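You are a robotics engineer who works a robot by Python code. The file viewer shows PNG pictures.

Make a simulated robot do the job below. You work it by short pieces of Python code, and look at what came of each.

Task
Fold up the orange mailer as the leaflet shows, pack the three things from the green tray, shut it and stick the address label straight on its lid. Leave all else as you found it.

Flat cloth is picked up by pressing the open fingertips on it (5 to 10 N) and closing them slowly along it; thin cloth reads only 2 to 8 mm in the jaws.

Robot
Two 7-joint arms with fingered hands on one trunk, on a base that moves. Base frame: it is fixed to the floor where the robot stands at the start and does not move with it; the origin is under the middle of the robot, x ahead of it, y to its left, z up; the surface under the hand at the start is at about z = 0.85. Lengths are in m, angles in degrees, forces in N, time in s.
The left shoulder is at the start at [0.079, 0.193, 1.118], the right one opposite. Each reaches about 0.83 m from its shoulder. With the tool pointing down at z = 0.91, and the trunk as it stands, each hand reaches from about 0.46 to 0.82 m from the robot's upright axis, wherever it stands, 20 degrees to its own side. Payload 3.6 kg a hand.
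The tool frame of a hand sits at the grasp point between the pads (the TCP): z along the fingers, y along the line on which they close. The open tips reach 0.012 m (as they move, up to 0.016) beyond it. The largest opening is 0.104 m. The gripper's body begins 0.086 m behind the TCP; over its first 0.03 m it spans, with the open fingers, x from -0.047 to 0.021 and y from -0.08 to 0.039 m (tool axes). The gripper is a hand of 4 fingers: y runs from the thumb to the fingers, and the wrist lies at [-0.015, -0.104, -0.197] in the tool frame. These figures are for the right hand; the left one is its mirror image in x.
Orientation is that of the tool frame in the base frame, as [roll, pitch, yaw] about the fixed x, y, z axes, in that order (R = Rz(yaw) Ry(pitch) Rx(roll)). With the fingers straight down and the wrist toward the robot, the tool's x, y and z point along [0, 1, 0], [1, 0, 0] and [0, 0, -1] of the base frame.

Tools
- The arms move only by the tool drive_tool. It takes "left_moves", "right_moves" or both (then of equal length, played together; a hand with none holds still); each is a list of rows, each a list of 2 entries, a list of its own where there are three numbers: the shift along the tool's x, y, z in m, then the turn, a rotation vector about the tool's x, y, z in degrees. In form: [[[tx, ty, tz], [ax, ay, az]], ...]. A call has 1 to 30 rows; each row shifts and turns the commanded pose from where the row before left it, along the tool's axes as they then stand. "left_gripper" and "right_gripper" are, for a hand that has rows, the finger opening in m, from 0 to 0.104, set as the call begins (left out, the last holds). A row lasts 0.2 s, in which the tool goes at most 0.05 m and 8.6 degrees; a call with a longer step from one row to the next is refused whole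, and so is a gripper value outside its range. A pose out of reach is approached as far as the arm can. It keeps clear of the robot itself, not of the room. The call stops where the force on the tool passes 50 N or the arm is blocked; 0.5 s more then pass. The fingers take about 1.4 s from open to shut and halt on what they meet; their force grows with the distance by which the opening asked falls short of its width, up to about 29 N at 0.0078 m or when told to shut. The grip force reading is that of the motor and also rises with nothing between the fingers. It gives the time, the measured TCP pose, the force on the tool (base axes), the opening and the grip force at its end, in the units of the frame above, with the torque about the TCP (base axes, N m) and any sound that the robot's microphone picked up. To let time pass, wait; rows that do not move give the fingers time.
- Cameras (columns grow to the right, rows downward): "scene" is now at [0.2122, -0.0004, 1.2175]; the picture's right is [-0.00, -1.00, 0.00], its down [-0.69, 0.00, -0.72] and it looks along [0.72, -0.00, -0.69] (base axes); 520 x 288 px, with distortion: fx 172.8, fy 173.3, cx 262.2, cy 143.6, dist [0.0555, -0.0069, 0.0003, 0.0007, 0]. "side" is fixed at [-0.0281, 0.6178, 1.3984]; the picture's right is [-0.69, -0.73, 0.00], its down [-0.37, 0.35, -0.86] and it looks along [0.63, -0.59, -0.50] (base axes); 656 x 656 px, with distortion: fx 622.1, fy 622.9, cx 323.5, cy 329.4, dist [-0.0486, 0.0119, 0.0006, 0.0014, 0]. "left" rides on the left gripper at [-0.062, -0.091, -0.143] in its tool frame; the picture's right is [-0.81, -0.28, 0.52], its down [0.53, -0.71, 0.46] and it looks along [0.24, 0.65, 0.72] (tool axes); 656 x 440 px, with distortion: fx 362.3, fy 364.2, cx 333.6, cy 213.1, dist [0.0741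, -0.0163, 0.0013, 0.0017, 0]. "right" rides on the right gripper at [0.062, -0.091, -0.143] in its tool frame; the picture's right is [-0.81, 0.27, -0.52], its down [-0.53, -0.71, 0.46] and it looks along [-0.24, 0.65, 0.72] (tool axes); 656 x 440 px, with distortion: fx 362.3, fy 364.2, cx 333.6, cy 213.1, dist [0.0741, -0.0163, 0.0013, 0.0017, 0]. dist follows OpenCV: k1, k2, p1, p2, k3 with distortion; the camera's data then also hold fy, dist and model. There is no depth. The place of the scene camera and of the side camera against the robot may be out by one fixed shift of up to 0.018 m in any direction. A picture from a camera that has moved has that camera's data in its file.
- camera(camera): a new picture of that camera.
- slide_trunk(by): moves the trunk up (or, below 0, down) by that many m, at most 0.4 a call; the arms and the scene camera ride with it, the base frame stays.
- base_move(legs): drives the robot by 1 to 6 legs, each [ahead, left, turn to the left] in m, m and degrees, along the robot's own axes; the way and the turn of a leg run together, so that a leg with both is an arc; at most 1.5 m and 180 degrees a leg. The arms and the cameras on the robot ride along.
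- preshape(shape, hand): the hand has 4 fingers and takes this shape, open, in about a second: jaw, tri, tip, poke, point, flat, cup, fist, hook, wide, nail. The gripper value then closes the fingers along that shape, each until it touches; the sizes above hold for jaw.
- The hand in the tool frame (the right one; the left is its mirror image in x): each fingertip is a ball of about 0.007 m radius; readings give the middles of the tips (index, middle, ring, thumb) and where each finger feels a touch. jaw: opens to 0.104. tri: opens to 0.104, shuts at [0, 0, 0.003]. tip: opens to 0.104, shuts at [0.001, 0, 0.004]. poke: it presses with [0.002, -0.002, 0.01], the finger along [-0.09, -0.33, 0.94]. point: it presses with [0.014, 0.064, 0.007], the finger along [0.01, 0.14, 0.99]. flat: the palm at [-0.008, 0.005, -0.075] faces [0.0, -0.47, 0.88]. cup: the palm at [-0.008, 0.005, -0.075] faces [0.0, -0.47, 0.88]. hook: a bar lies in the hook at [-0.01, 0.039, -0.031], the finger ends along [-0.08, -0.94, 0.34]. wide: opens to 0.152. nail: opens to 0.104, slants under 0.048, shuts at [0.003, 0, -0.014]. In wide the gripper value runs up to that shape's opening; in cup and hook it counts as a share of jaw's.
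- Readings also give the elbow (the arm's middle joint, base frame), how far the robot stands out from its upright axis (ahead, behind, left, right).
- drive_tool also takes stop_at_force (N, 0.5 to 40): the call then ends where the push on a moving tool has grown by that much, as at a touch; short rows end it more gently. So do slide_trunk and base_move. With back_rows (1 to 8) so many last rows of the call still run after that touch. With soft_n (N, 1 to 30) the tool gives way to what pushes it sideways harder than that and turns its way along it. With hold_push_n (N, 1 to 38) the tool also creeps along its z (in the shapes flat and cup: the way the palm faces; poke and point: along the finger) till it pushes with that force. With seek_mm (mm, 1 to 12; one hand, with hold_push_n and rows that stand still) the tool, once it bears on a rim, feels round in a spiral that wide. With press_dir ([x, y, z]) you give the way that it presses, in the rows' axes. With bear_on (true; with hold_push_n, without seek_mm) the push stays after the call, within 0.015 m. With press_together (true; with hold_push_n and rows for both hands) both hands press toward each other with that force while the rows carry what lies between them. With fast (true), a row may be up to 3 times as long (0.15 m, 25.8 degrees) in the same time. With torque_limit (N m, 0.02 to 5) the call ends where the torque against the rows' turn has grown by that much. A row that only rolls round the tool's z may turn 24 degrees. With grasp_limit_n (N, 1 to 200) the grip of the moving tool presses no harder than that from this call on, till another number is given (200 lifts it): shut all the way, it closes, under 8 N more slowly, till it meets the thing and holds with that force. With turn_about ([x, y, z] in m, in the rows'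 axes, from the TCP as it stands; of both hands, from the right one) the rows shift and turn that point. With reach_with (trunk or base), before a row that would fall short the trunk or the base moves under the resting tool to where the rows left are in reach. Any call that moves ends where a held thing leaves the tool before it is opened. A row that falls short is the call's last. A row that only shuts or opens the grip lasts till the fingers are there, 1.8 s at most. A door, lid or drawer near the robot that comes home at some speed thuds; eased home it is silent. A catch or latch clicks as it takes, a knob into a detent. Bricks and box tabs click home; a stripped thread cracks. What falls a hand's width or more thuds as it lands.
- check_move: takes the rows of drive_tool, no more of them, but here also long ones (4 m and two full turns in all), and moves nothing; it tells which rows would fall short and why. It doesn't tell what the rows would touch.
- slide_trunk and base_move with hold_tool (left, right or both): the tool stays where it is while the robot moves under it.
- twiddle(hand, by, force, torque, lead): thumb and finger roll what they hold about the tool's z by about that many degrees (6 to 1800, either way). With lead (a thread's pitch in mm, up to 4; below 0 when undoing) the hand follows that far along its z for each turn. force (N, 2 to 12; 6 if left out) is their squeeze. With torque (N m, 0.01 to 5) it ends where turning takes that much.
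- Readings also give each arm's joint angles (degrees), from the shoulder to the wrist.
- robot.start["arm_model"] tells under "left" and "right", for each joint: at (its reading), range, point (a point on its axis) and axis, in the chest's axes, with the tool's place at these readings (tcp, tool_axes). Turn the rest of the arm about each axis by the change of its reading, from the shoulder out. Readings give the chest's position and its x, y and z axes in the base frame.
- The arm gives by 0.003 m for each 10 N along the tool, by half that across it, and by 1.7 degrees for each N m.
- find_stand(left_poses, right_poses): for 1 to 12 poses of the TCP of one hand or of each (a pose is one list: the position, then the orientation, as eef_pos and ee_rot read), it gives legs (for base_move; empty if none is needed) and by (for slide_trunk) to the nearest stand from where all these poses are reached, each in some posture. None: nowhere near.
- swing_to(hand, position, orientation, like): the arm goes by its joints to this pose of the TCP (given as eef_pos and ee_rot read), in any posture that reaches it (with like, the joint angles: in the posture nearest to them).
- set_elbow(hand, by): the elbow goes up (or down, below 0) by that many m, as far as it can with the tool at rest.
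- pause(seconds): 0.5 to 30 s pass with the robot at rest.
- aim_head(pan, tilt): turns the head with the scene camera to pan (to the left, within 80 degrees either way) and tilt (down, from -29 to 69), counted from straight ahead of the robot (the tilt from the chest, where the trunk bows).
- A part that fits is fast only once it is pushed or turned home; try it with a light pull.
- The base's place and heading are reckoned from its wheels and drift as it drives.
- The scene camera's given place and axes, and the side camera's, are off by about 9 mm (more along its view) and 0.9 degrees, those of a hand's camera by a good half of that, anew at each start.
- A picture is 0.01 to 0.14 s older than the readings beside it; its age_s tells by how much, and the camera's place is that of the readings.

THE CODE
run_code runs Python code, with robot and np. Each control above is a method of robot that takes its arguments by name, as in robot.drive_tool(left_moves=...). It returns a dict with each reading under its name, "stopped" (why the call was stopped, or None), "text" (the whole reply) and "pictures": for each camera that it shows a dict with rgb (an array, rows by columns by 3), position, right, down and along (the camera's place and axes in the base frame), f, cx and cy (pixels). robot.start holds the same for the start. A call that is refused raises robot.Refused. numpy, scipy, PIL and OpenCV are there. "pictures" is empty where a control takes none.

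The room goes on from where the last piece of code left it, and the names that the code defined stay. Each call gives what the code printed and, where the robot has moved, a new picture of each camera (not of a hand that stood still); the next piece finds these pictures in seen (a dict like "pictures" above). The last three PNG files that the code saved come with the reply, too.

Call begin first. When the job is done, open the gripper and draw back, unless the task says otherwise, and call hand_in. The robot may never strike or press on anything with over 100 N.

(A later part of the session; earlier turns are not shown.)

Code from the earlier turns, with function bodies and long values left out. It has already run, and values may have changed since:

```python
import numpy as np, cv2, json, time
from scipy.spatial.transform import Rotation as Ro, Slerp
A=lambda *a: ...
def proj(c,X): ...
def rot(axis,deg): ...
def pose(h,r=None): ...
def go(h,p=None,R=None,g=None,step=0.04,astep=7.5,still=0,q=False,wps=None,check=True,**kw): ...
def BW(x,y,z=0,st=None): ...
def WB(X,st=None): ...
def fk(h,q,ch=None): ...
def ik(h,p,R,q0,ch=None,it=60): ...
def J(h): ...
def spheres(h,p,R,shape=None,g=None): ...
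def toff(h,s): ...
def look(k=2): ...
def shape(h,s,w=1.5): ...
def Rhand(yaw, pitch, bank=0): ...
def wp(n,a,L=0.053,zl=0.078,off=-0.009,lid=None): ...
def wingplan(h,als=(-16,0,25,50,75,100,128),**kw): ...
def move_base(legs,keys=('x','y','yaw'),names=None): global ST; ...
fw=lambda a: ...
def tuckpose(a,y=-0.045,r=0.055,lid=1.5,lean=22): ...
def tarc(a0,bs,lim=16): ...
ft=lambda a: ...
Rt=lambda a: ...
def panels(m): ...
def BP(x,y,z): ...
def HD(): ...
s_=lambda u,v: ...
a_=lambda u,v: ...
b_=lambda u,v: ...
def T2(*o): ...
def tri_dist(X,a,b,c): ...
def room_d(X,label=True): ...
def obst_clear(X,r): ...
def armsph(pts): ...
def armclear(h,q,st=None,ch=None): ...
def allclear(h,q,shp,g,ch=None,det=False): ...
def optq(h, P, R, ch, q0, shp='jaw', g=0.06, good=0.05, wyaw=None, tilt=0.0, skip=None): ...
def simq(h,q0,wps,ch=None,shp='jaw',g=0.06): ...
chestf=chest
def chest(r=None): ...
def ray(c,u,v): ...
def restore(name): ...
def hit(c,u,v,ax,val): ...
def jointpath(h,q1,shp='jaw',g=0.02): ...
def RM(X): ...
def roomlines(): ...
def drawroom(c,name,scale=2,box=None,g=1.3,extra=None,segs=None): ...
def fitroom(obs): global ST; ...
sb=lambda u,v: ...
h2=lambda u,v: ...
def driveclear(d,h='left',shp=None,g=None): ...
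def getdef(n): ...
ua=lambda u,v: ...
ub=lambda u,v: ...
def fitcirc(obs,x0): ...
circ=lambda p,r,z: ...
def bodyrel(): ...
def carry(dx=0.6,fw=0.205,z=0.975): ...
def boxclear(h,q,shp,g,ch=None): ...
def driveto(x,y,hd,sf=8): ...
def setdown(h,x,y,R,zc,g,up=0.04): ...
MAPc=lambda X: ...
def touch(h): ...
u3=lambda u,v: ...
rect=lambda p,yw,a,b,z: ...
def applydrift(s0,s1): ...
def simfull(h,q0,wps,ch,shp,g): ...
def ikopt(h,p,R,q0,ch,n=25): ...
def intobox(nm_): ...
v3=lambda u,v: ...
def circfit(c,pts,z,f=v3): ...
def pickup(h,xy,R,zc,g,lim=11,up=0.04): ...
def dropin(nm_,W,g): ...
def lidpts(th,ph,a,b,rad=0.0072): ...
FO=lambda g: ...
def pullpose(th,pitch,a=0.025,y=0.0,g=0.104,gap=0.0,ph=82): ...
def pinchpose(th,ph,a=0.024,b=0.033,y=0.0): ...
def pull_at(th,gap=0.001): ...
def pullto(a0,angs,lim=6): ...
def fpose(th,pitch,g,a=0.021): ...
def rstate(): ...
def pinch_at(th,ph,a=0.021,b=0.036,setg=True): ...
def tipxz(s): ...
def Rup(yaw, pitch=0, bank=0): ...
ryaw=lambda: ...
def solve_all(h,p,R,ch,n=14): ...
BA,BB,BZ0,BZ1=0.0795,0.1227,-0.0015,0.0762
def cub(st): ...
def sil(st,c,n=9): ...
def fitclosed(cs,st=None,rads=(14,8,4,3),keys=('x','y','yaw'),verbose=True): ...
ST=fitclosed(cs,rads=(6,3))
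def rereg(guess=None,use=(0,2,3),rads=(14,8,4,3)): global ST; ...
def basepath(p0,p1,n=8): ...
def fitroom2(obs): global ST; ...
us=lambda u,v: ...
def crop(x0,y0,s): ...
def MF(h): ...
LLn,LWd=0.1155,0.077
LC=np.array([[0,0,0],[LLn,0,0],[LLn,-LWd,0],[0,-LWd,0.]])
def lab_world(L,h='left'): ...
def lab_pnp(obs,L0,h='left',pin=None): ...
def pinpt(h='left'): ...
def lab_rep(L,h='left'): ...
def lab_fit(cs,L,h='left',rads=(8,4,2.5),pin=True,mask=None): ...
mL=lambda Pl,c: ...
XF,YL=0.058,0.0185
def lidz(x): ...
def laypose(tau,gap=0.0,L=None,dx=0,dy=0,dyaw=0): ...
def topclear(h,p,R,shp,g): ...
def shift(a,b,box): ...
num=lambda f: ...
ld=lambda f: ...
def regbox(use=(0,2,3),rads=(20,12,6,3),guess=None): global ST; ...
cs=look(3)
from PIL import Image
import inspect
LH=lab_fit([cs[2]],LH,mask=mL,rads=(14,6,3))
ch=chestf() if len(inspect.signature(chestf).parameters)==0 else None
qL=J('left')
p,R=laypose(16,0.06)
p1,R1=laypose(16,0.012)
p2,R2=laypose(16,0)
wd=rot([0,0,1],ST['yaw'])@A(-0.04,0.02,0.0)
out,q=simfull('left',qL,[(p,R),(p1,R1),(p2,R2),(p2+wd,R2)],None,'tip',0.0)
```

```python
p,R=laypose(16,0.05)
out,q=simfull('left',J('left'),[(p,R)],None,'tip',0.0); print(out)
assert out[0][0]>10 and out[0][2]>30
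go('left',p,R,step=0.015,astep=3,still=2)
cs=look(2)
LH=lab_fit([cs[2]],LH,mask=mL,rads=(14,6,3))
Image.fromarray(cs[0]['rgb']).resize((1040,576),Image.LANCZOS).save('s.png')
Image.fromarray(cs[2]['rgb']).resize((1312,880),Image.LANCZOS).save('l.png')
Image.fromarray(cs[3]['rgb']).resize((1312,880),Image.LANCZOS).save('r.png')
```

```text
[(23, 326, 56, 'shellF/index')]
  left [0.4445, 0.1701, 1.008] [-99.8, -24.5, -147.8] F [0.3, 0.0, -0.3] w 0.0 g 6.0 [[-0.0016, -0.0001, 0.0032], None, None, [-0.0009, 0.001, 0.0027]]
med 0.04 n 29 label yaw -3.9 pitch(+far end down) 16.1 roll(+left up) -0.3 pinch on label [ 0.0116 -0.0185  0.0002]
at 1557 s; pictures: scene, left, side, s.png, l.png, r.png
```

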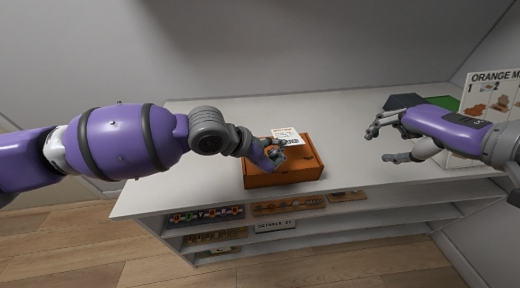

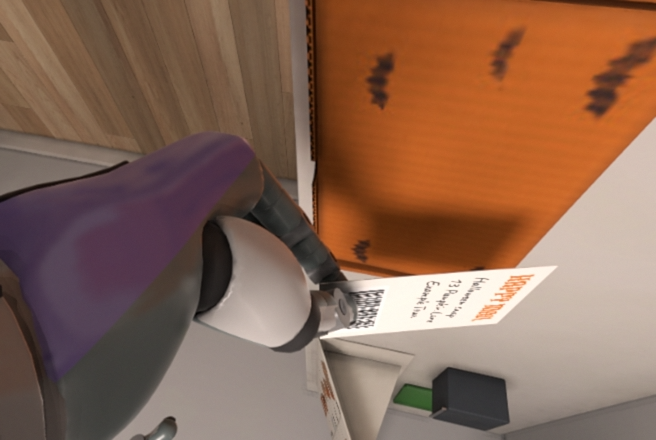

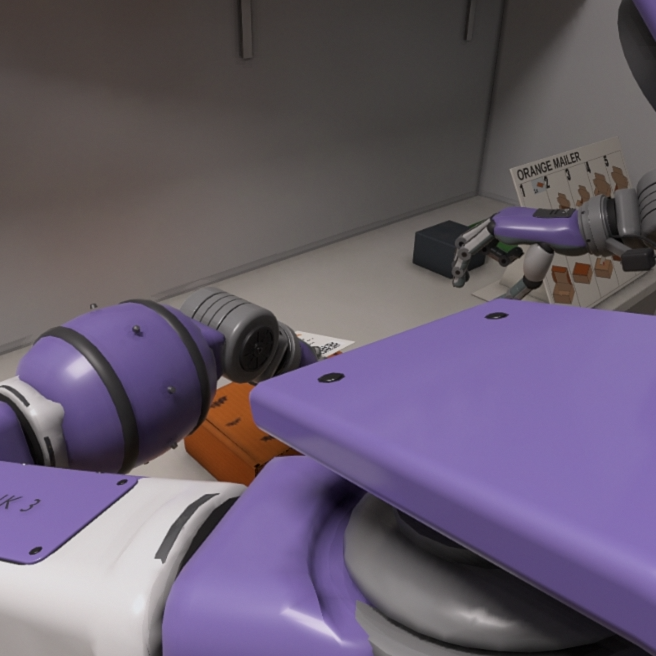

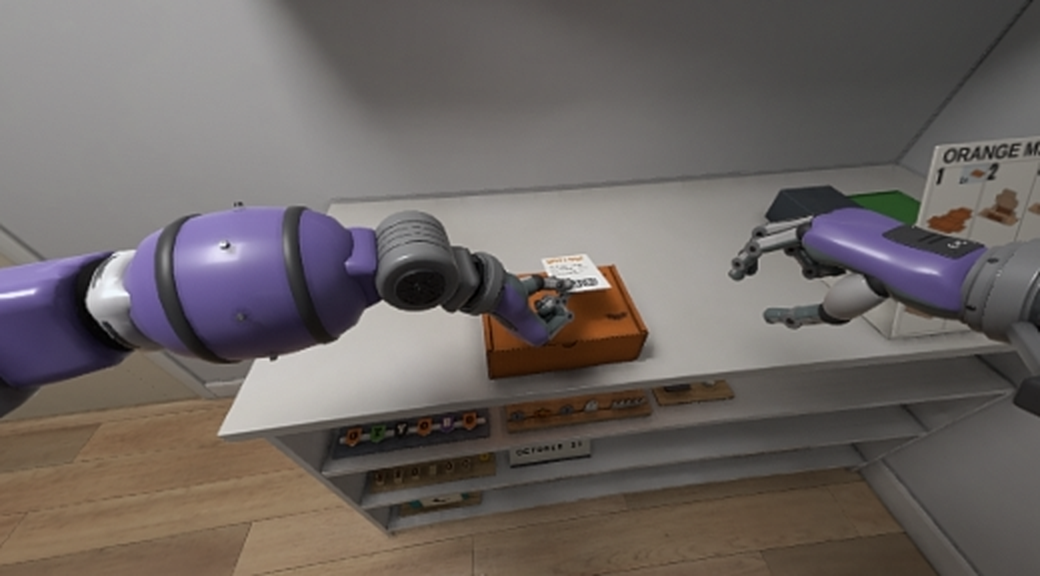

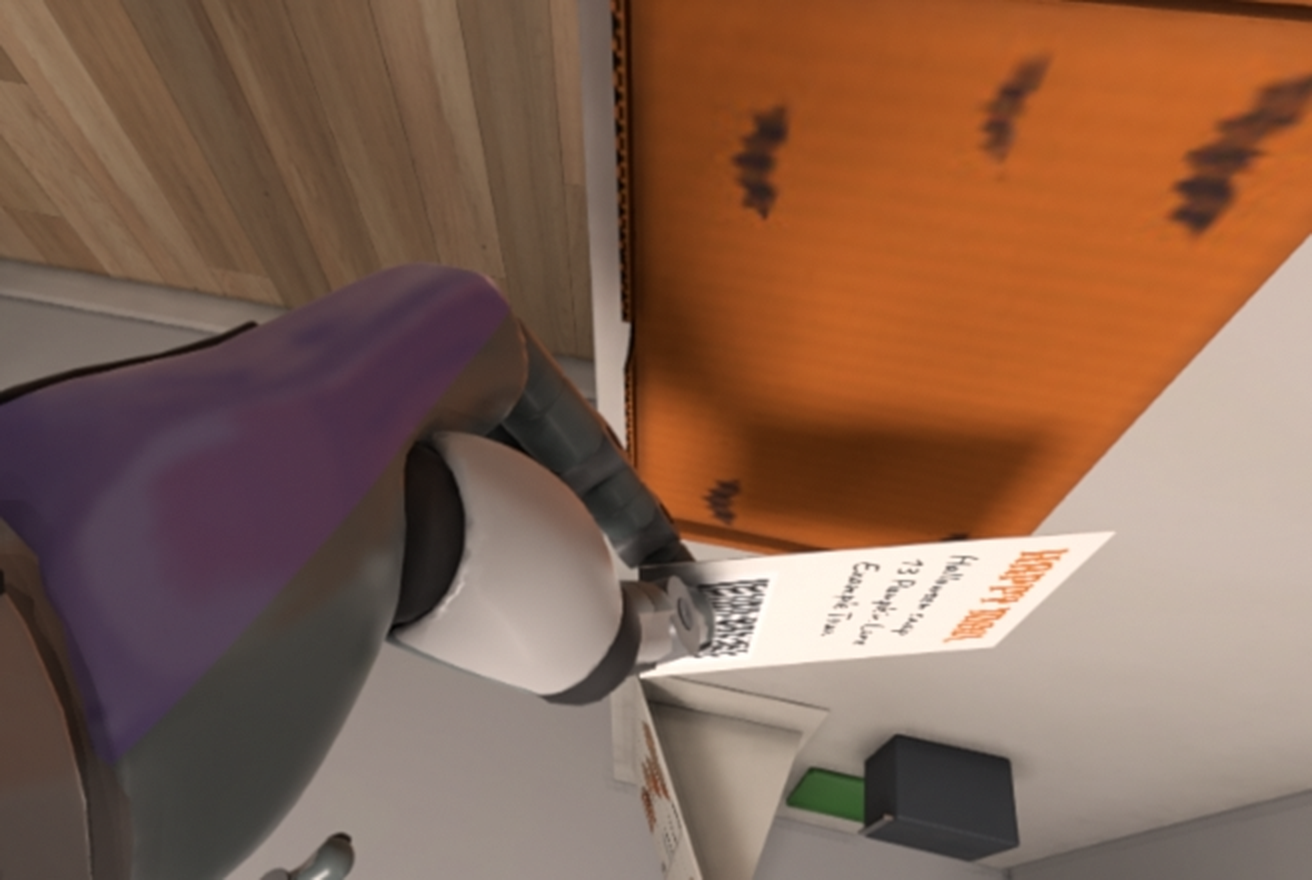

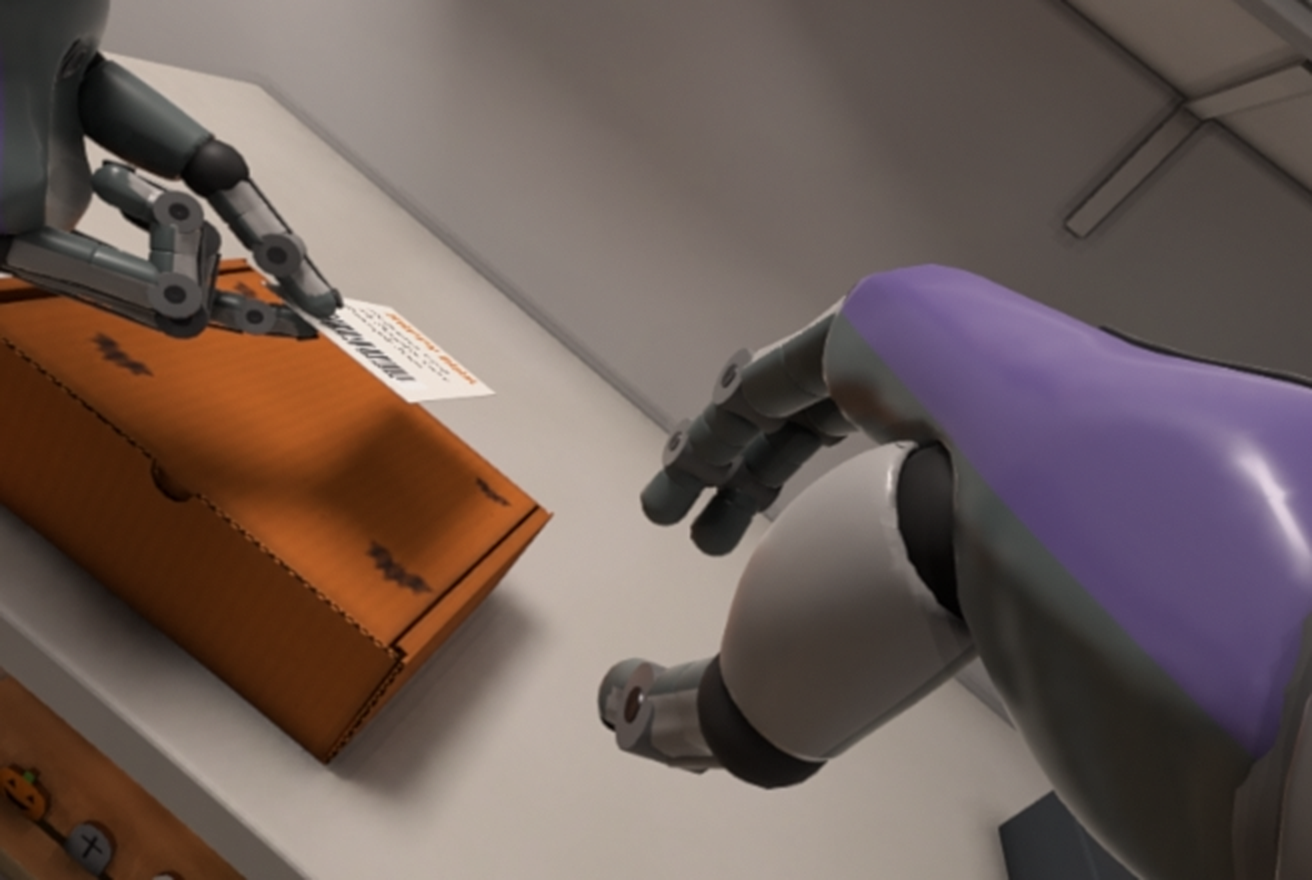

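```python
import cv2
def ov(c,st=None,L=None,scale=2,box=None,g=1.0,Lw=None):
    st=st or ST
    im=np.clip(c['rgb'].astype(float)*g,0,255).astype(np.uint8)
    if box is None: box=(0,0,im.shape[1],im.shape[0])
    x0,y0,x1,y1=box
    im=cv2.resize(im[y0:y1,x0:x1],None,fx=scale,fy=scale,interpolation=cv2.INTER_CUBIC)
    def line(a,b,col):
        P=np.array([a*(1-t)+b*t for t in np.linspace(0,1,30)]); uv=proj(c,P)
        for u in uv:
            if np.isfinite(u).all() and abs(u).max()<3000:
                cv2.circle(im,(int(round(((u[0]-x0+0.5)*scale-0.5)*8)),int(round(((u[1]-y0+0.5)*scale-0.5)*8))),8,col,-1,cv2.LINE_AA,3)
    V=cub(st)
    for k in V:
        for ax in range(3):
            if k[ax]<0:
                k2=list(k); k2[ax]=1; line(V[k],V[tuple(k2)],(0,255,255))
    Rz=rot([0,0,1],st['yaw']); o=A(st['x'],st['y'],st['z'])
    T=[o+Rz@A(x,y,lidz(x)) for x,y in [(XF-LLn,YL),(XF,YL),(XF,YL-LWd),(XF-LLn,YL-LWd)]]
    for i in range(4): line(T[i],T[(i+1)%4],(0,255,0))
    if L is not None or Lw is not None:
        t,Rl=lab_world(L) if Lw is None else Lw; X=t+LC@Rl.T
        for i in range(4): line(X[i],X[(i+1)%4],(255,0,0))
    return im
sL=fitclosed([cs[2]]); sR=fitclosed([cs[3]]); sS=fitclosed([cs[0]])
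Image.fromarray(ov(cs[0],ST,LH,6,(220,105,350,200))).save('s.png')
Image.fromarray(ov(cs[2],ST,LH,2)).save('l.png')
Image.fromarray(ov(cs[3],ST,LH,3,(0,80,330,400))).save('r.png')
print(BA,BB,BZ0,BZ1)
```

```text
closed ['left'] {'x': 0.4882, 'y': 0.1684, 'yaw': -4.26} med 0.07 n 10
closed ['right'] {'x': 0.483, 'y': 0.1644, 'yaw': -3.55} med 0.06 n 15
closed ['scene'] {'x': 0.4982, 'y': 0.162, 'yaw': -2.89} med 0.23 n 32
0.0795 0.1227 -0.0015 0.0762
at 1557 s; pictures: s.png, l.png, r.png
```

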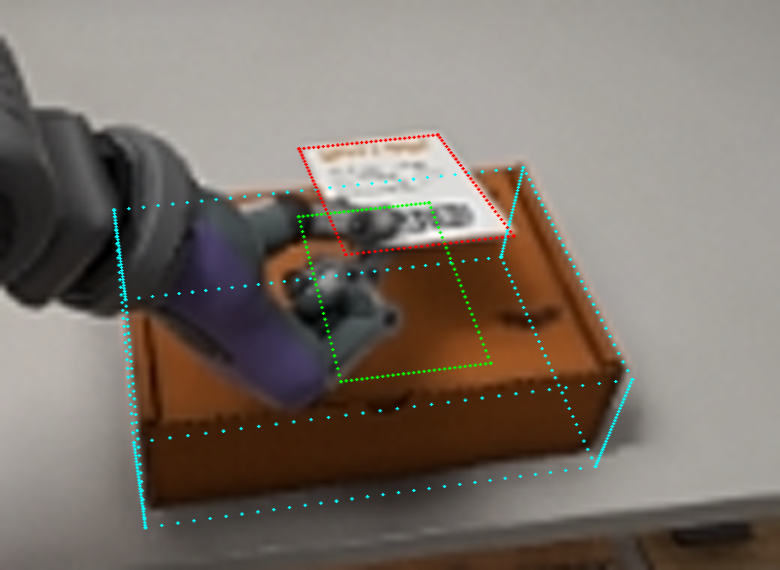

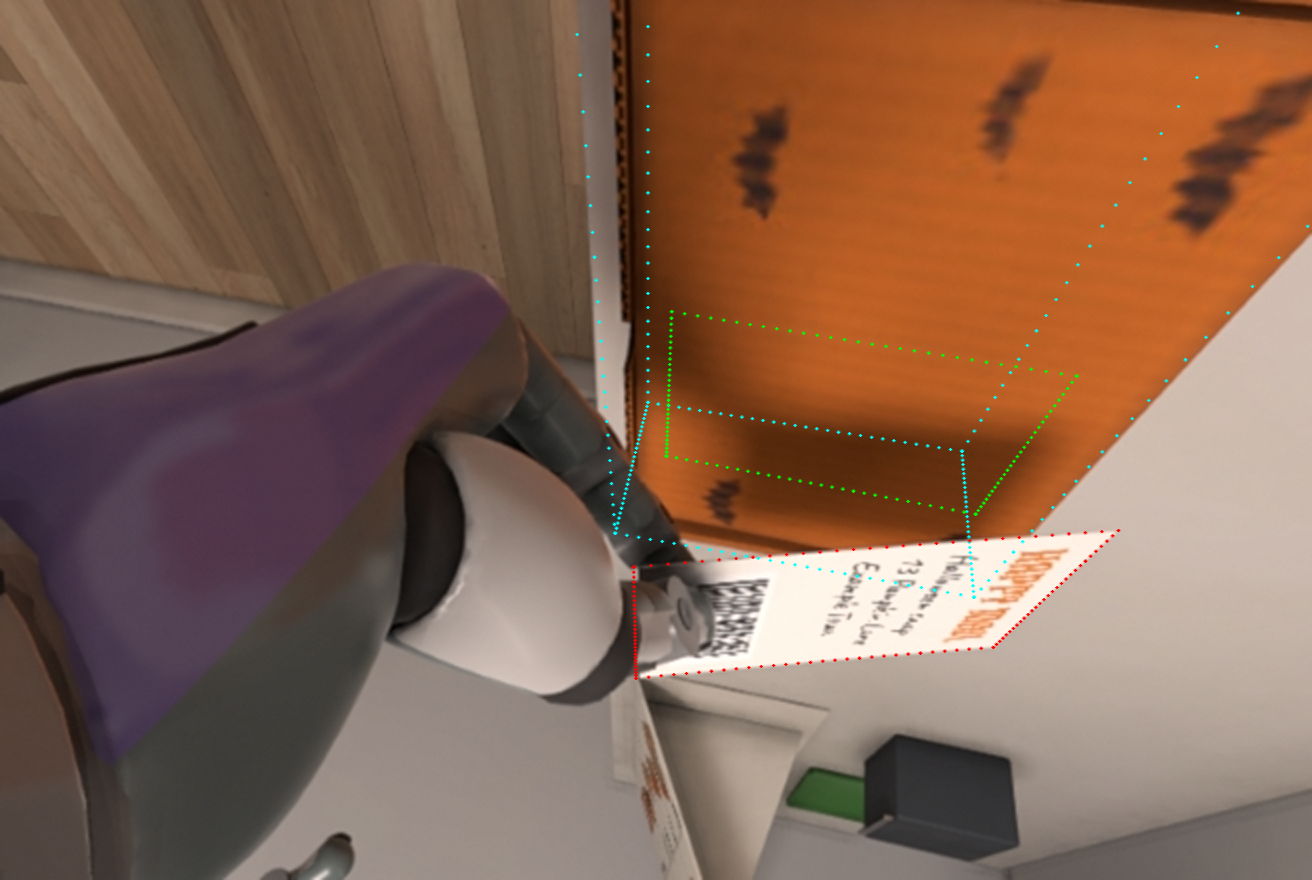

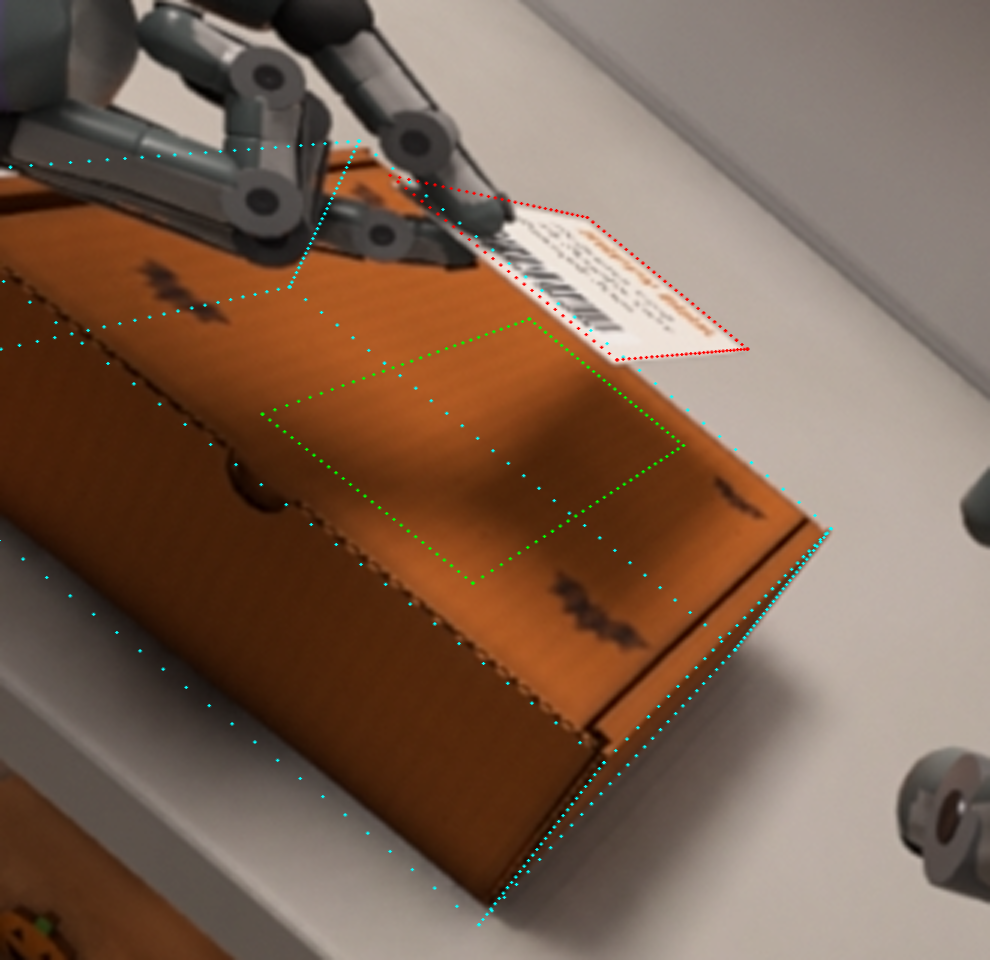

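```python
def lidortho(c,st=None,res=0.0004,g=1.0,ext=(0.11,0.15),zoff=0.0,mark=True):
    st=st or ST; Rz=rot([0,0,1],st['yaw']); o=A(st['x'],st['y'],st['z'])
    xs=np.arange(ext[0],-ext[0],-res); ys=np.arange(ext[1],-ext[1],-res)
    Xg,Yg=np.meshgrid(xs,ys,indexing='ij'); P=np.c_[Xg.ravel(),Yg.ravel(),lidz(Xg.ravel())+zoff]@Rz.T+o
    uv=np.nan_to_num(proj(c,P),nan=-10).astype(np.float32)
    im=cv2.remap(np.clip(c['rgb']*g,0,255).astype(np.uint8),uv[:,0].reshape(Xg.shape),uv[:,1].reshape(Xg.shape),cv2.INTER_CUBIC)
    px=lambda x,y:(int(round((ext[1]-y)/res)),int(round((ext[0]-x)/res)))
    if mark:
        for rect,col in [((BA,BB,-BA,-BB),(0,255,255)),((XF,YL,XF-LLn,YL-LWd),(0,255,0))]:
            a,b,c_,d=rect
            for t in np.linspace(0,1,25):
                for x,y in [(a,b+(d-b)*t),(c_,b+(d-b)*t),(a+(c_-a)*t,b),(a+(c_-a)*t,d)]: cv2.circle(im,px(x,y),1,col,-1)
    return im
Image.fromarray(lidortho(cs[2],res=0.0003)).save('l.png'); Image.fromarray(lidortho(cs[3],res=0.0003,g=1.3)).save('r.png'); Image.fromarray(lidortho(cs[0],res=0.0003,g=1.3)).save('s.png')
```

```text
at 1557 s; pictures: l.png, r.png, s.png
```

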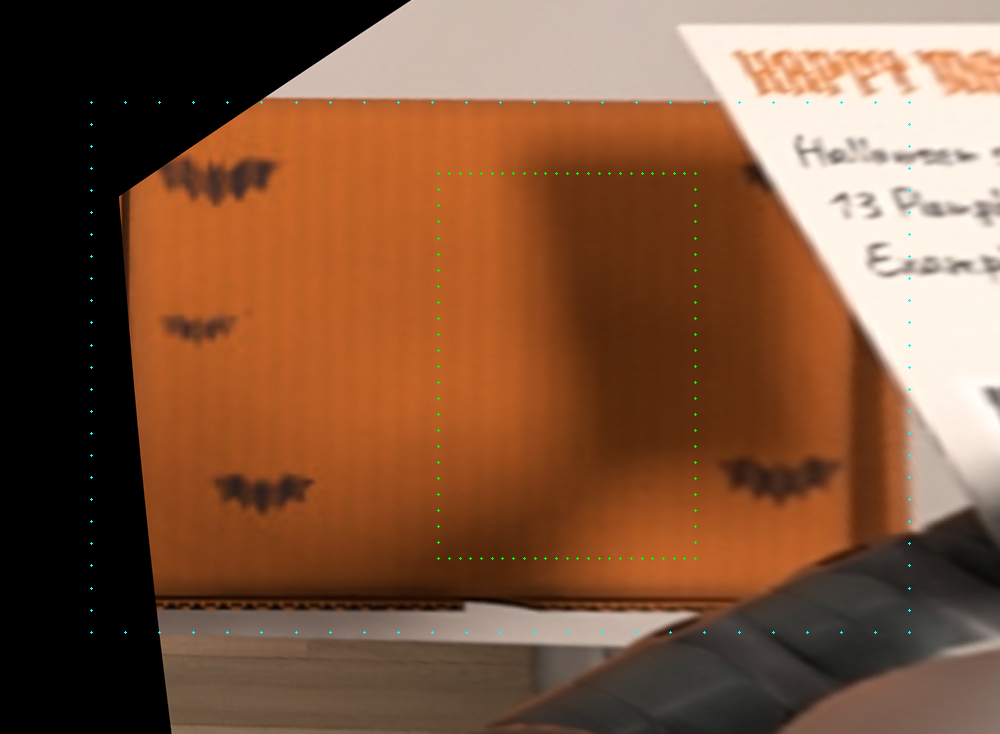

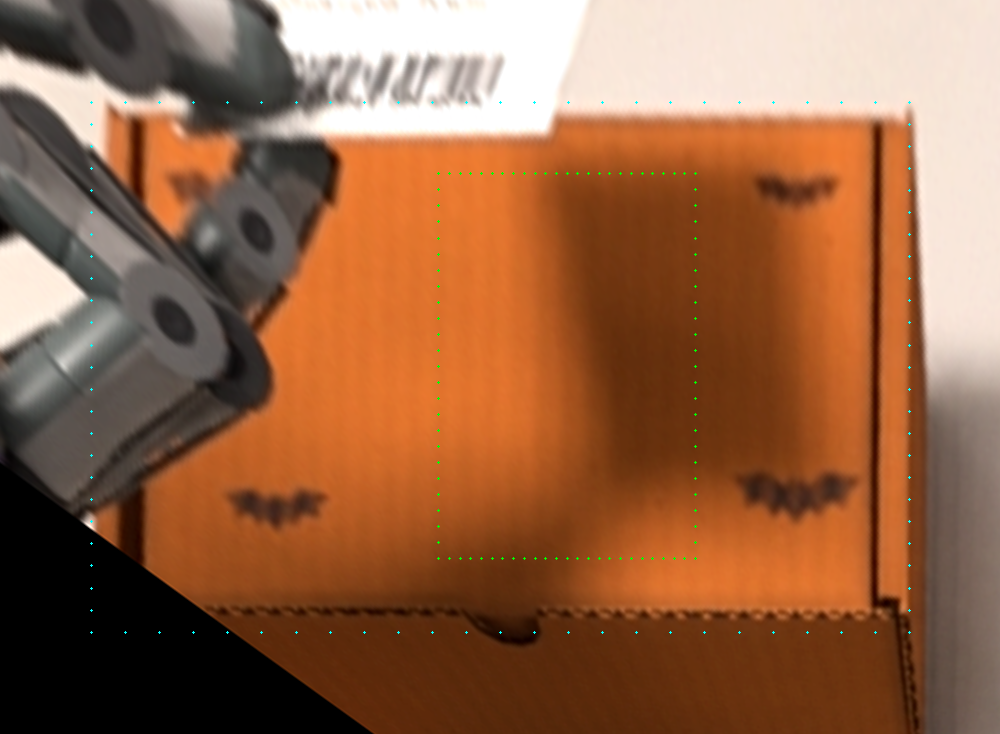

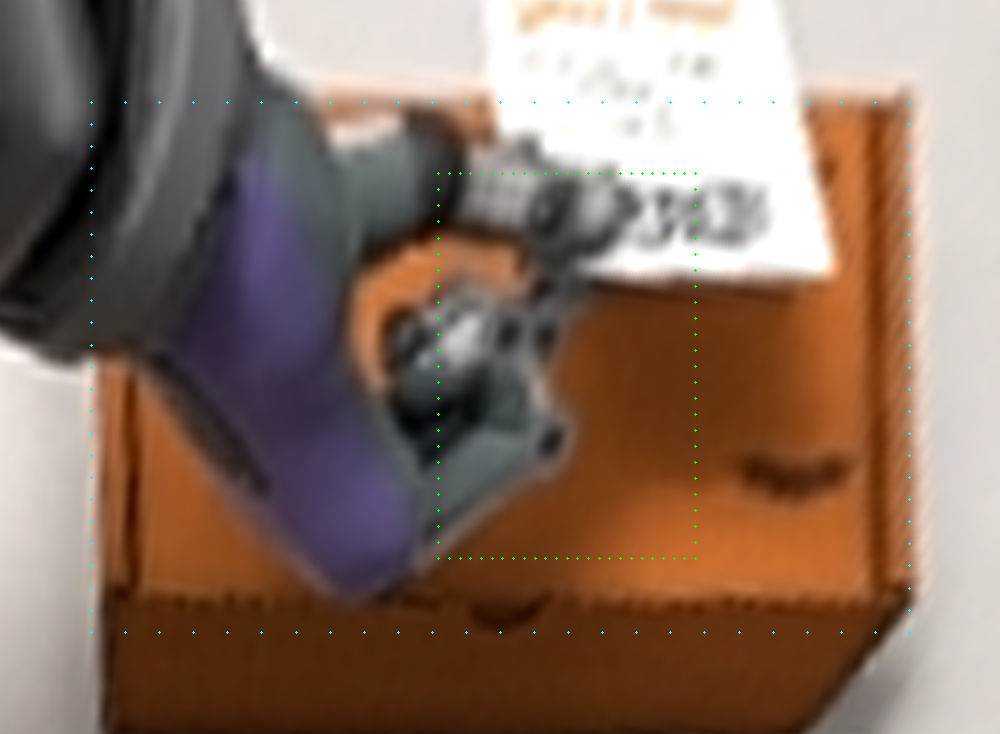

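```python
d_=rot([0,0,1],ST['yaw'])@A(0.0042,-0.0005,0); ST['x']+=d_[0]; ST['y']+=d_[1]; ST['yaw']=-4.0
print(ST['x'],ST['y'])
pL,RL=laypose(16,0); tl,Rl=pL+RL@LH[0],RL@LH[1]
def labclear(X,r):
    Y=(X-tl)@Rl; d=np.linalg.norm(np.maximum(np.abs(Y-A(LLn/2,-LWd/2,0))-A(LLn/2,LWd/2,0),0),axis=1)-r; return d
XLs,rLs,nL=spheres('left',pL,RL,'tip',0.008)
print(toff('right','poke'))
qR=J('right'); print(qR)
for yaw in (30,45,60,75,90):
  for pit in (0,10,20,30):
    R=Rhand(yaw,pit); tipc=BW(0.046,-0.02,lidz(0.046)+0.0035+0.007)
    p=tipc-R@toff('right','poke')
    X,r,nm=spheres('right',p,R,'poke',0.0); nm=np.array(nm)
    dl=labclear(X,r); o={str(k):round(1000*dl[nm==k].min()) for k in set(nm)}; o={k:v for k,v in sorted(o.items(),key=lambda x:x[1])[:4]}
    dh=(np.linalg.norm(X[:,None]-XLs[None],axis=2)-r[:,None]-rLs[None]).min()
    out,q=simfull('right',qR,[(p+A(0,-0.03,0.06),R),(p,R)],None,'poke',0.0)
    print(yaw,pit,o,'hh',round(dh*1000),out,q.round(0))
```

```text
0.49097912304115776 0.16301872973267995
[0.002  0.002  0.0035]
[ 80.4  93.4 -69.2 136.7  46.4 -27.2  44.3]
30 0 {'itip': -1, 'index': 11, 'thumb': 16, 'thtip': 17} hh 42 [(9, 263, 65, 'lid/itip'), (54, 270, 5, 'lid/itip')] [ 90.  31. -77.  78.  67. -52.   9.]
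30 10 {'itip': -1, 'thumb': 11, 'index': 11, 'thtip': 12} hh 38 [(9, 292, 65, 'lid/itip'), (57, 301, 5, 'lid/itip')] [ 86.  36. -78.  85.  61. -40.  14.]
30 20 {'itip': -1, 'thumb': 6, 'thtip': 7, 'thbase': 11} hh 35 [(9, 315, 65, 'lid/itip'), (52, 325, 5, 'lid/itip')] [ 82.  40. -78.  89.  52. -28.  20.]
30 30 {'thbase': -1, 'itip': -1, 'thumb': 1, 'thtip': 2} hh 35 [(9, 324, 65, 'lid/itip'), (49, 335, 5, 'lid/itip')] [ 75.  43. -75.  91.  38. -17.  29.]
45 0 {'itip': -1, 'index': 10, 'thumb': 17, 'thtip': 18} hh 53 [(10, 247, 65, 'lid/itip'), (52, 255, 6, 'lid/itip')] [ 90.  29. -76.  70.  83. -52. -18.]
45 10 {'itip': -1, 'index': 11, 'thumb': 12, 'thtip': 13} hh 51 [(10, 279, 65, 'lid/itip'), (57, 287, 5, 'lid/itip')] [ 87.  34. -76.  76.  87. -41. -22.]
45 20 {'itip': -1, 'thumb': 7, 'thtip': 8, 'index': 11} hh 51 [(9, 305, 65, 'lid/itip'), (61, 314, 5, 'lid/itip')] [ 83.  38. -75.  79.  96. -30. -31.]
45 30 {'itip': -1, 'thumb': 2, 'thbase': 3, 'thtip': 3} hh 52 [(9, 316, 65, 'lid/itip'), (52, 317, 5, 'lid/itip')] [ 76.  40. -70.  79. 112. -22. -51.]
60 0 {'itip': -1, 'index': 10, 'thumb': 17, 'thtip': 18} hh 58 [(10, 228, 65, 'lid/itip'), (48, 236, 5, 'lid/itip')] [ 91.  25. -74.  60.  96. -59. -43.]
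60 10 {'itip': -1, 'index': 11, 'thumb': 13, 'thtip': 14} hh 59 [(10, 255, 65, 'lid/itip'), (52, 263, 5, 'lid/itip')] [ 87.  29. -71.  63. 104. -52. -51.]
60 20 {'itip': -1, 'thumb': 8, 'thtip': 9, 'index': 11} hh 59 [(10, 284, 65, 'lid/itip'), (49, 293, 5, 'lid/itip')] [ 82.  32. -67.  64. 114. -47. -62.]
60 30 {'itip': -1, 'thumb': 3, 'thtip': 4, 'thbase': 11} hh 59 [(10, 290, 65, 'lid/itip'), (39, 293, 5, 'lid/itip')] [ 76.  32. -61.  62. 125. -46. -76.]
75 0 {'itip': -1, 'index': 10, 'thumb': 18, 'thtip': 19} hh 63 [(10, 208, 65, 'lid/itip'), (41, 217, 5, 'lid/itip')] [ 93.  18. -73.  45. 104. -69. -66.]
75 10 {'itip': -1, 'index': 10, 'thumb': 14, 'thtip': 15} hh 64 [(10, 230, 65, 'lid/itip'), (42, 239, 5, 'lid/itip')] [ 89.  21. -69.  44. 112. -67. -74.]
75 20 {'itip': -1, 'thumb': 10, 'index': 11, 'thtip': 11} hh 65 [(10, 255, 65, 'lid/itip'), (39, 264, 5, 'lid/itip')] [ 86.  22. -65.  41. 121. -68. -84.]
75 30 {'itip': -1, 'thumb': 5, 'thtip': 6, 'index': 11} hh 66 [(10, 275, 65, 'lid/itip'), (32, 282, 5, 'lid/itip')] [ 83.  20. -61.  34. 130. -71. -94.]
90 0 {'itip': -1, 'index': 9, 'thumb': 20, 'thtip': 21} hh 65 [(11, 188, 65, 'lid/itip'), (-99, 198, 6, 'lid/itip')] [ 98.   2. -73.  11. 108. -83. -95.]
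90 10 {'itip': -1, 'index': 10, 'thumb': 16, 'thtip': 17} hh 67 [(-99, 210, 67, 'lid/itip'), (-99, 220, 8, 'lid/itip')] [  97.    2.  -70.    3.  117.  -87. -104.]
90 20 {'itip': -1, 'index': 11, 'thumb': 12, 'thtip': 13} hh 69 [(-99, 237, 70, 'lid/itip'), (-99, 246, 12, 'lid/itip')] [ 91.  14. -71.  24. 127. -83. -99.]
90 30 {'itip': -1, 'thumb': 7, 'thtip': 8, 'index': 11} hh 70 [(-99, 263, 73, 'lid/itip'), (-99, 273, 17, 'lid/itip')] [  92.    7.  -61.    4.  127.  -93. -110.]
at 1557 s; pictures: none, as the robot has not moved
```

```python
shape('right','poke',0.5)
p,R=laypose(16,0.008)
out,q=simfull('left',J('left'),[(p,R)],None,'tip',0.0); print(out)
assert out[0][0]>10 and out[0][2]>8
go('left',p,R,step=0.008,astep=3,still=2)
RP=Rhand(45,10); tipc=BW(0.046,-0.02,lidz(0.046)+0.0035+0.007); pP=tipc-RP@toff('right','poke')
wp=[(pP+A(-0.02,-0.06,0.09),RP)]
out,q=simfull('right',J('right'),wp,None,'poke',0.0); print(out)
assert out[0][2]>30
go('right',*wp[0],step=0.025,astep=5,still=2)
cs=look(2)
LH=lab_fit([cs[2]],LH,mask=mL,rads=(14,6,3))
Image.fromarray(ov(cs[0],ST,LH,6,(220,105,350,200))).save('s.png')
Image.fromarray(ov(cs[2],ST,LH,2)).save('l.png')
Image.fromarray(ov(cs[3],ST,LH,2)).save('r.png')
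```

```text
[(25, 352, 14, 'shellF/index')]
  left [0.4454, 0.1706, 0.9668] [-99.8, -24.5, -147.8] F [-0.1, 0.3, 0.5] w 0.0 g 5.8 [[-0.0009, -0.0008, 0.0034], None, None, [-0.0012, 0.0003, 0.0029]]
[(10, 273, 96, 'lid/itip')]
  right [0.5147, 0.077, 1.0298] [169.8, 0.0, 131.2] F [0.0, 0.0, 0.3] w 0.0 g 0.0 
med 0.02 n 30 label yaw -3.8 pitch(+far end down) 16.3 roll(+left up) -1.7 pinch on label [ 0.0108 -0.0174 -0.0002]
at 1563 s; pictures: scene, right, left, side, s.png, l.png, r.png
```

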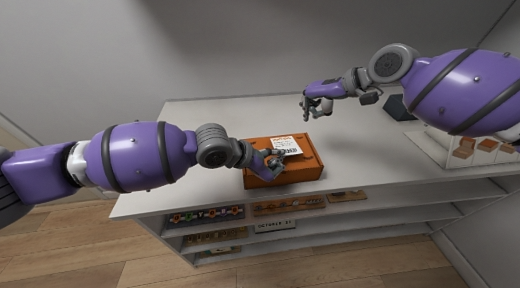

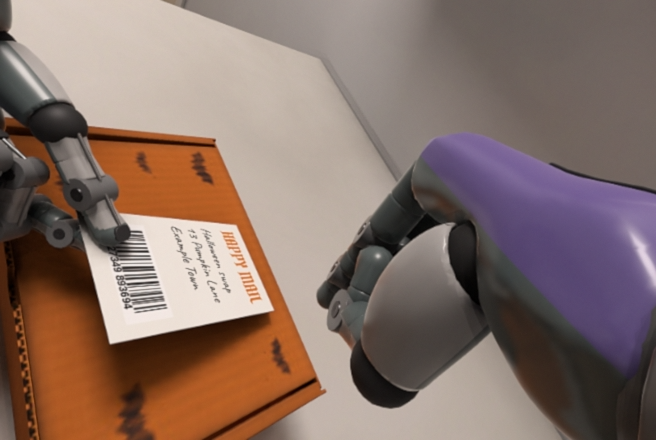

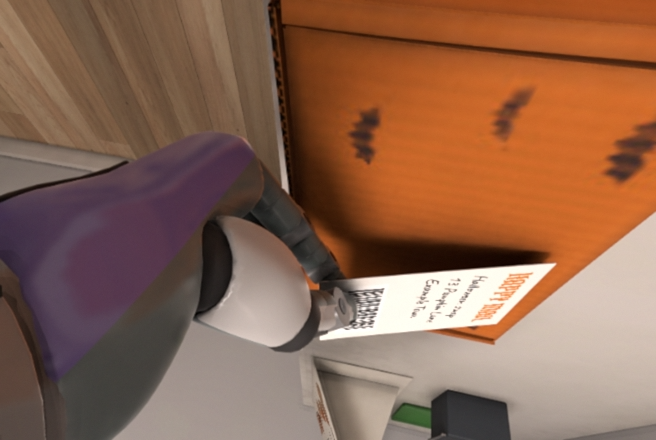

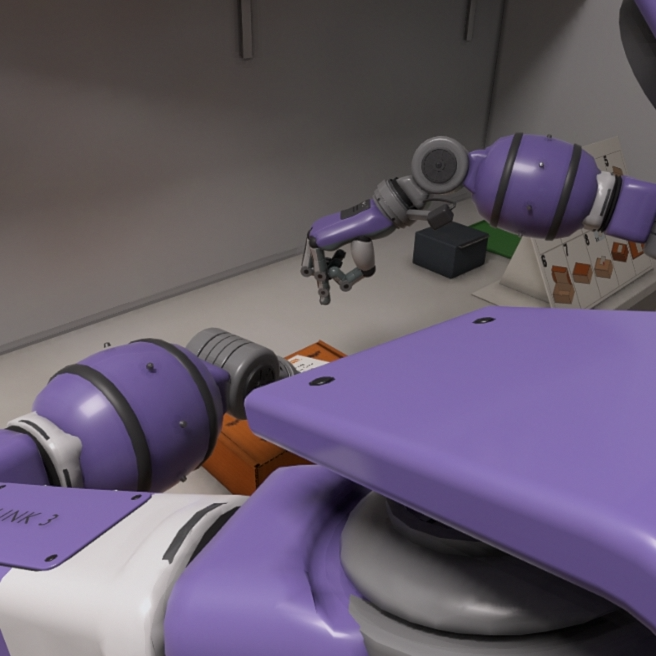

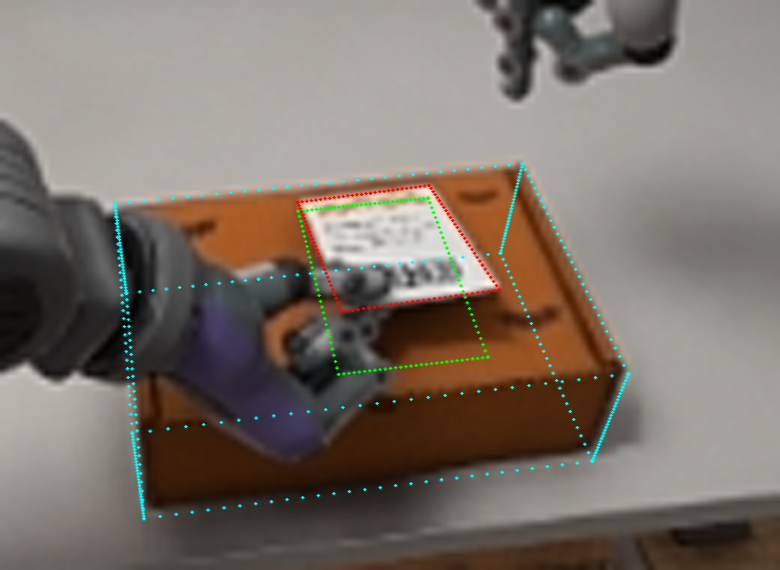

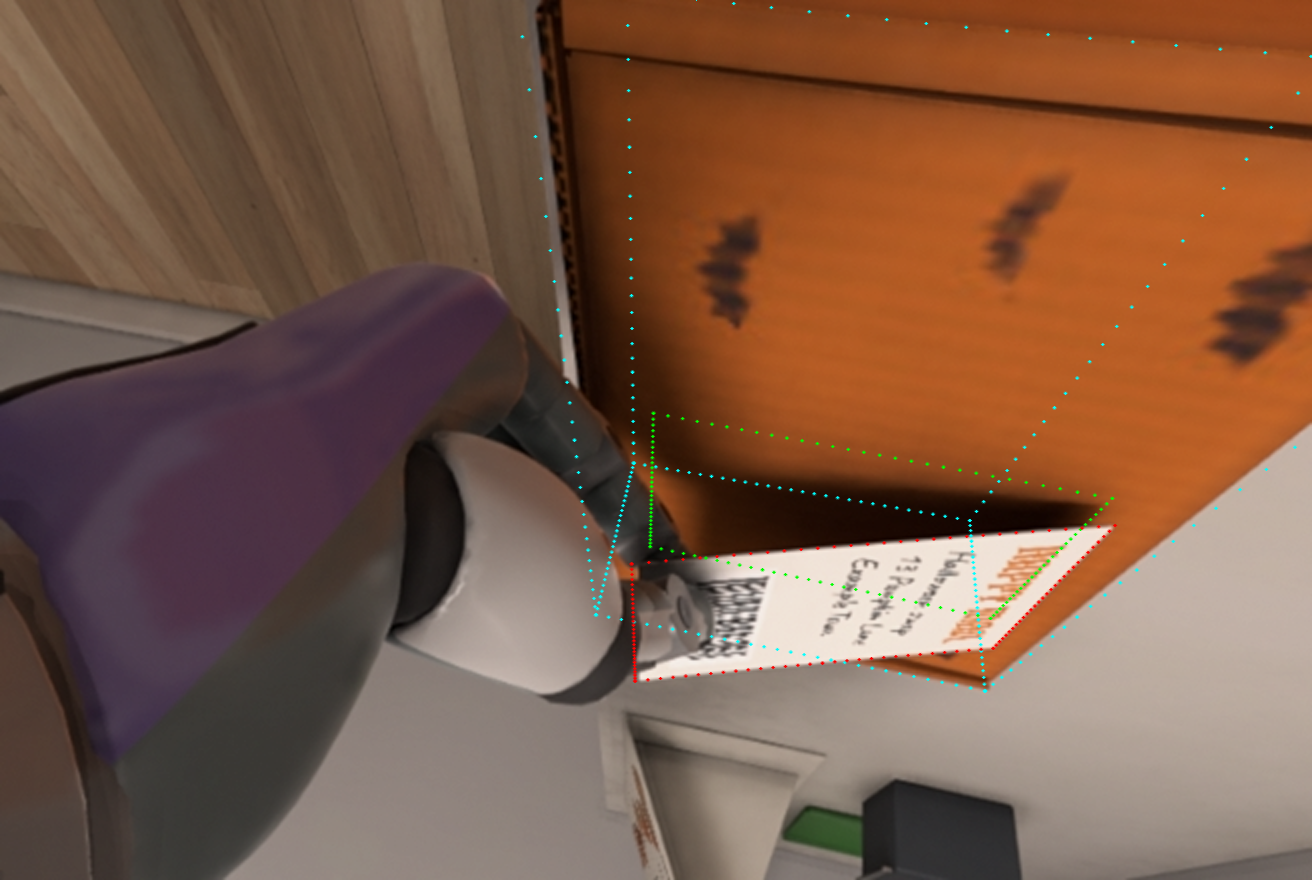

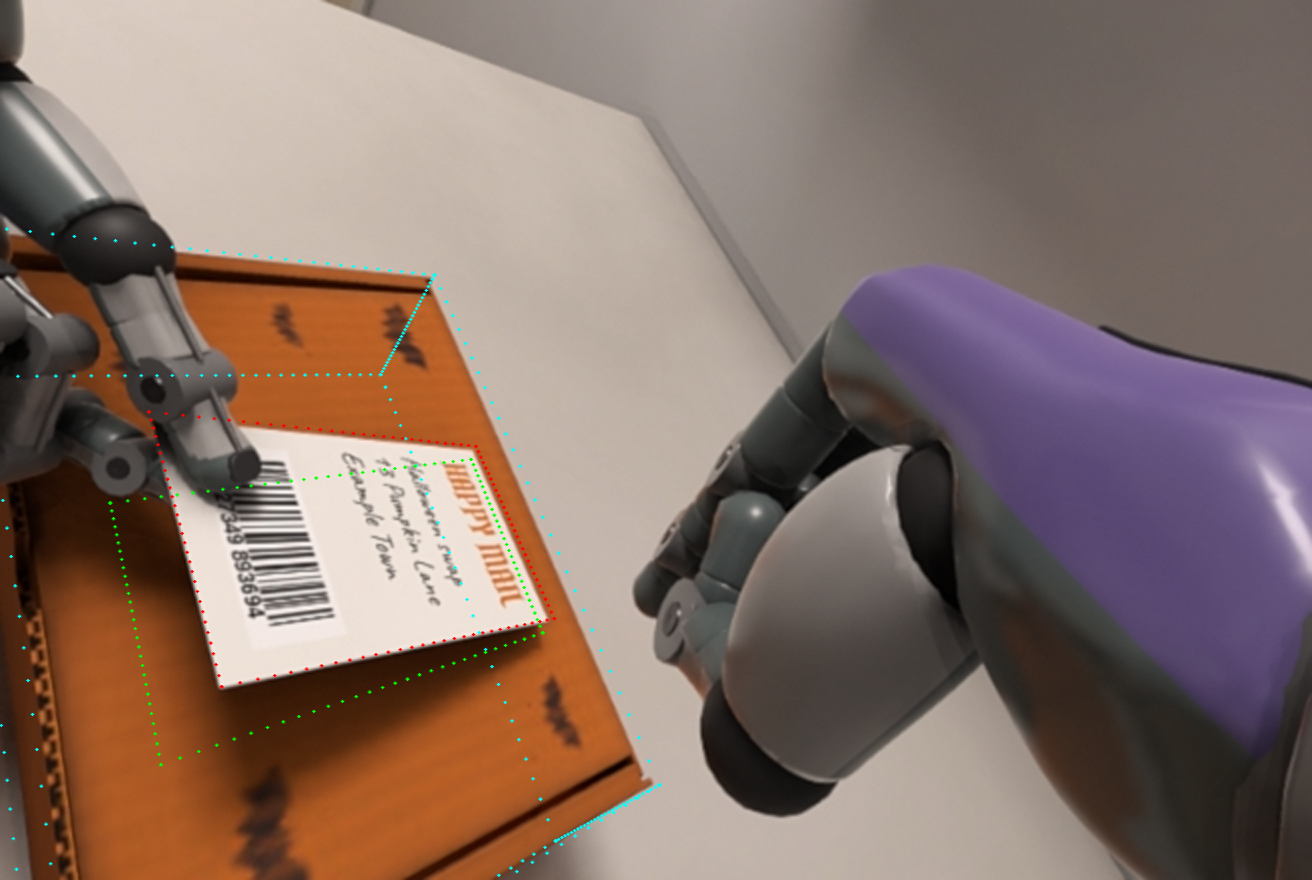

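```python
p,R=laypose(16,0.003); print(topclear('left',p,R,'tip',0.0))
go('left',p,R,step=0.003,astep=1,still=2)
cs=look(2); LH=lab_fit([cs[2]],LH,mask=mL,rads=(14,6,3))
p,R=laypose(16,-0.0005); print(topclear('left',p,R,'tip',0.0))
go('left',p,R,step=0.001,astep=1,still=3)
cs=look(2); LH=lab_fit([cs[2]],LH,mask=mL,rads=(14,6,3))
t,Rl=lab_world(LH); print(WB(t+LC@Rl.T).round(4),lidz(XF))
Image.fromarray(lidortho(cs[3],res=0.0003,g=1.2)).save('s.png')
Image.fromarray(ov(cs[2],ST,None,4,(400,180,656,380))).save('l.png')
Image.fromarray(cv2.resize(cs[3]['rgb'][120:440,0:350],None,fx=3,fy=3,interpolation=cv2.INTER_CUBIC)).save('r.png')
```

```text
{np.str_('mid'): 9, np.str_('index'): 10, np.str_('palm'): 13}
  left [0.4457, 0.1687, 0.9602] [-101.1, -23.3, -148.2] F [0.3, -0.2, -0.6] w 0.0 g 5.7 [[-0.0015, 0.0011, 0.0037], None, None, [-0.001, -0.0002, 0.0027]]
med 0.05 n 29 label yaw -4.7 pitch(+far end down) 16.3 roll(+left up) -0.2 pinch on label [ 0.0076 -0.0149 -0.0001]
{np.str_('mid'): 7, np.str_('index'): 8, np.str_('palm'): 13, np.str_('itip'): 14}
  left [0.4428, 0.1708, 0.9578] [-100.8, -23.0, -147.9] F [0.0, 0.1, 1.3] w 0.0 g 6.4 [[-0.0003, 0.0011, 0.0033], None, None, [-0.0006, -0.0002, 0.003]]
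med 0.02 n 29 label yaw -4.6 pitch(+far end down) 16.0 roll(+left up) -0.4 pinch on label [ 0.0079 -0.0168  0.0004]
[[-0.0544  0.0189  0.1069]
 [ 0.0566  0.0178  0.0751]
 [ 0.056  -0.0592  0.0756]
 [-0.0551 -0.0581  0.1074]] 0.07636928194526484
at 1566 s; pictures: scene, left, side, s.png, l.png, r.png
```

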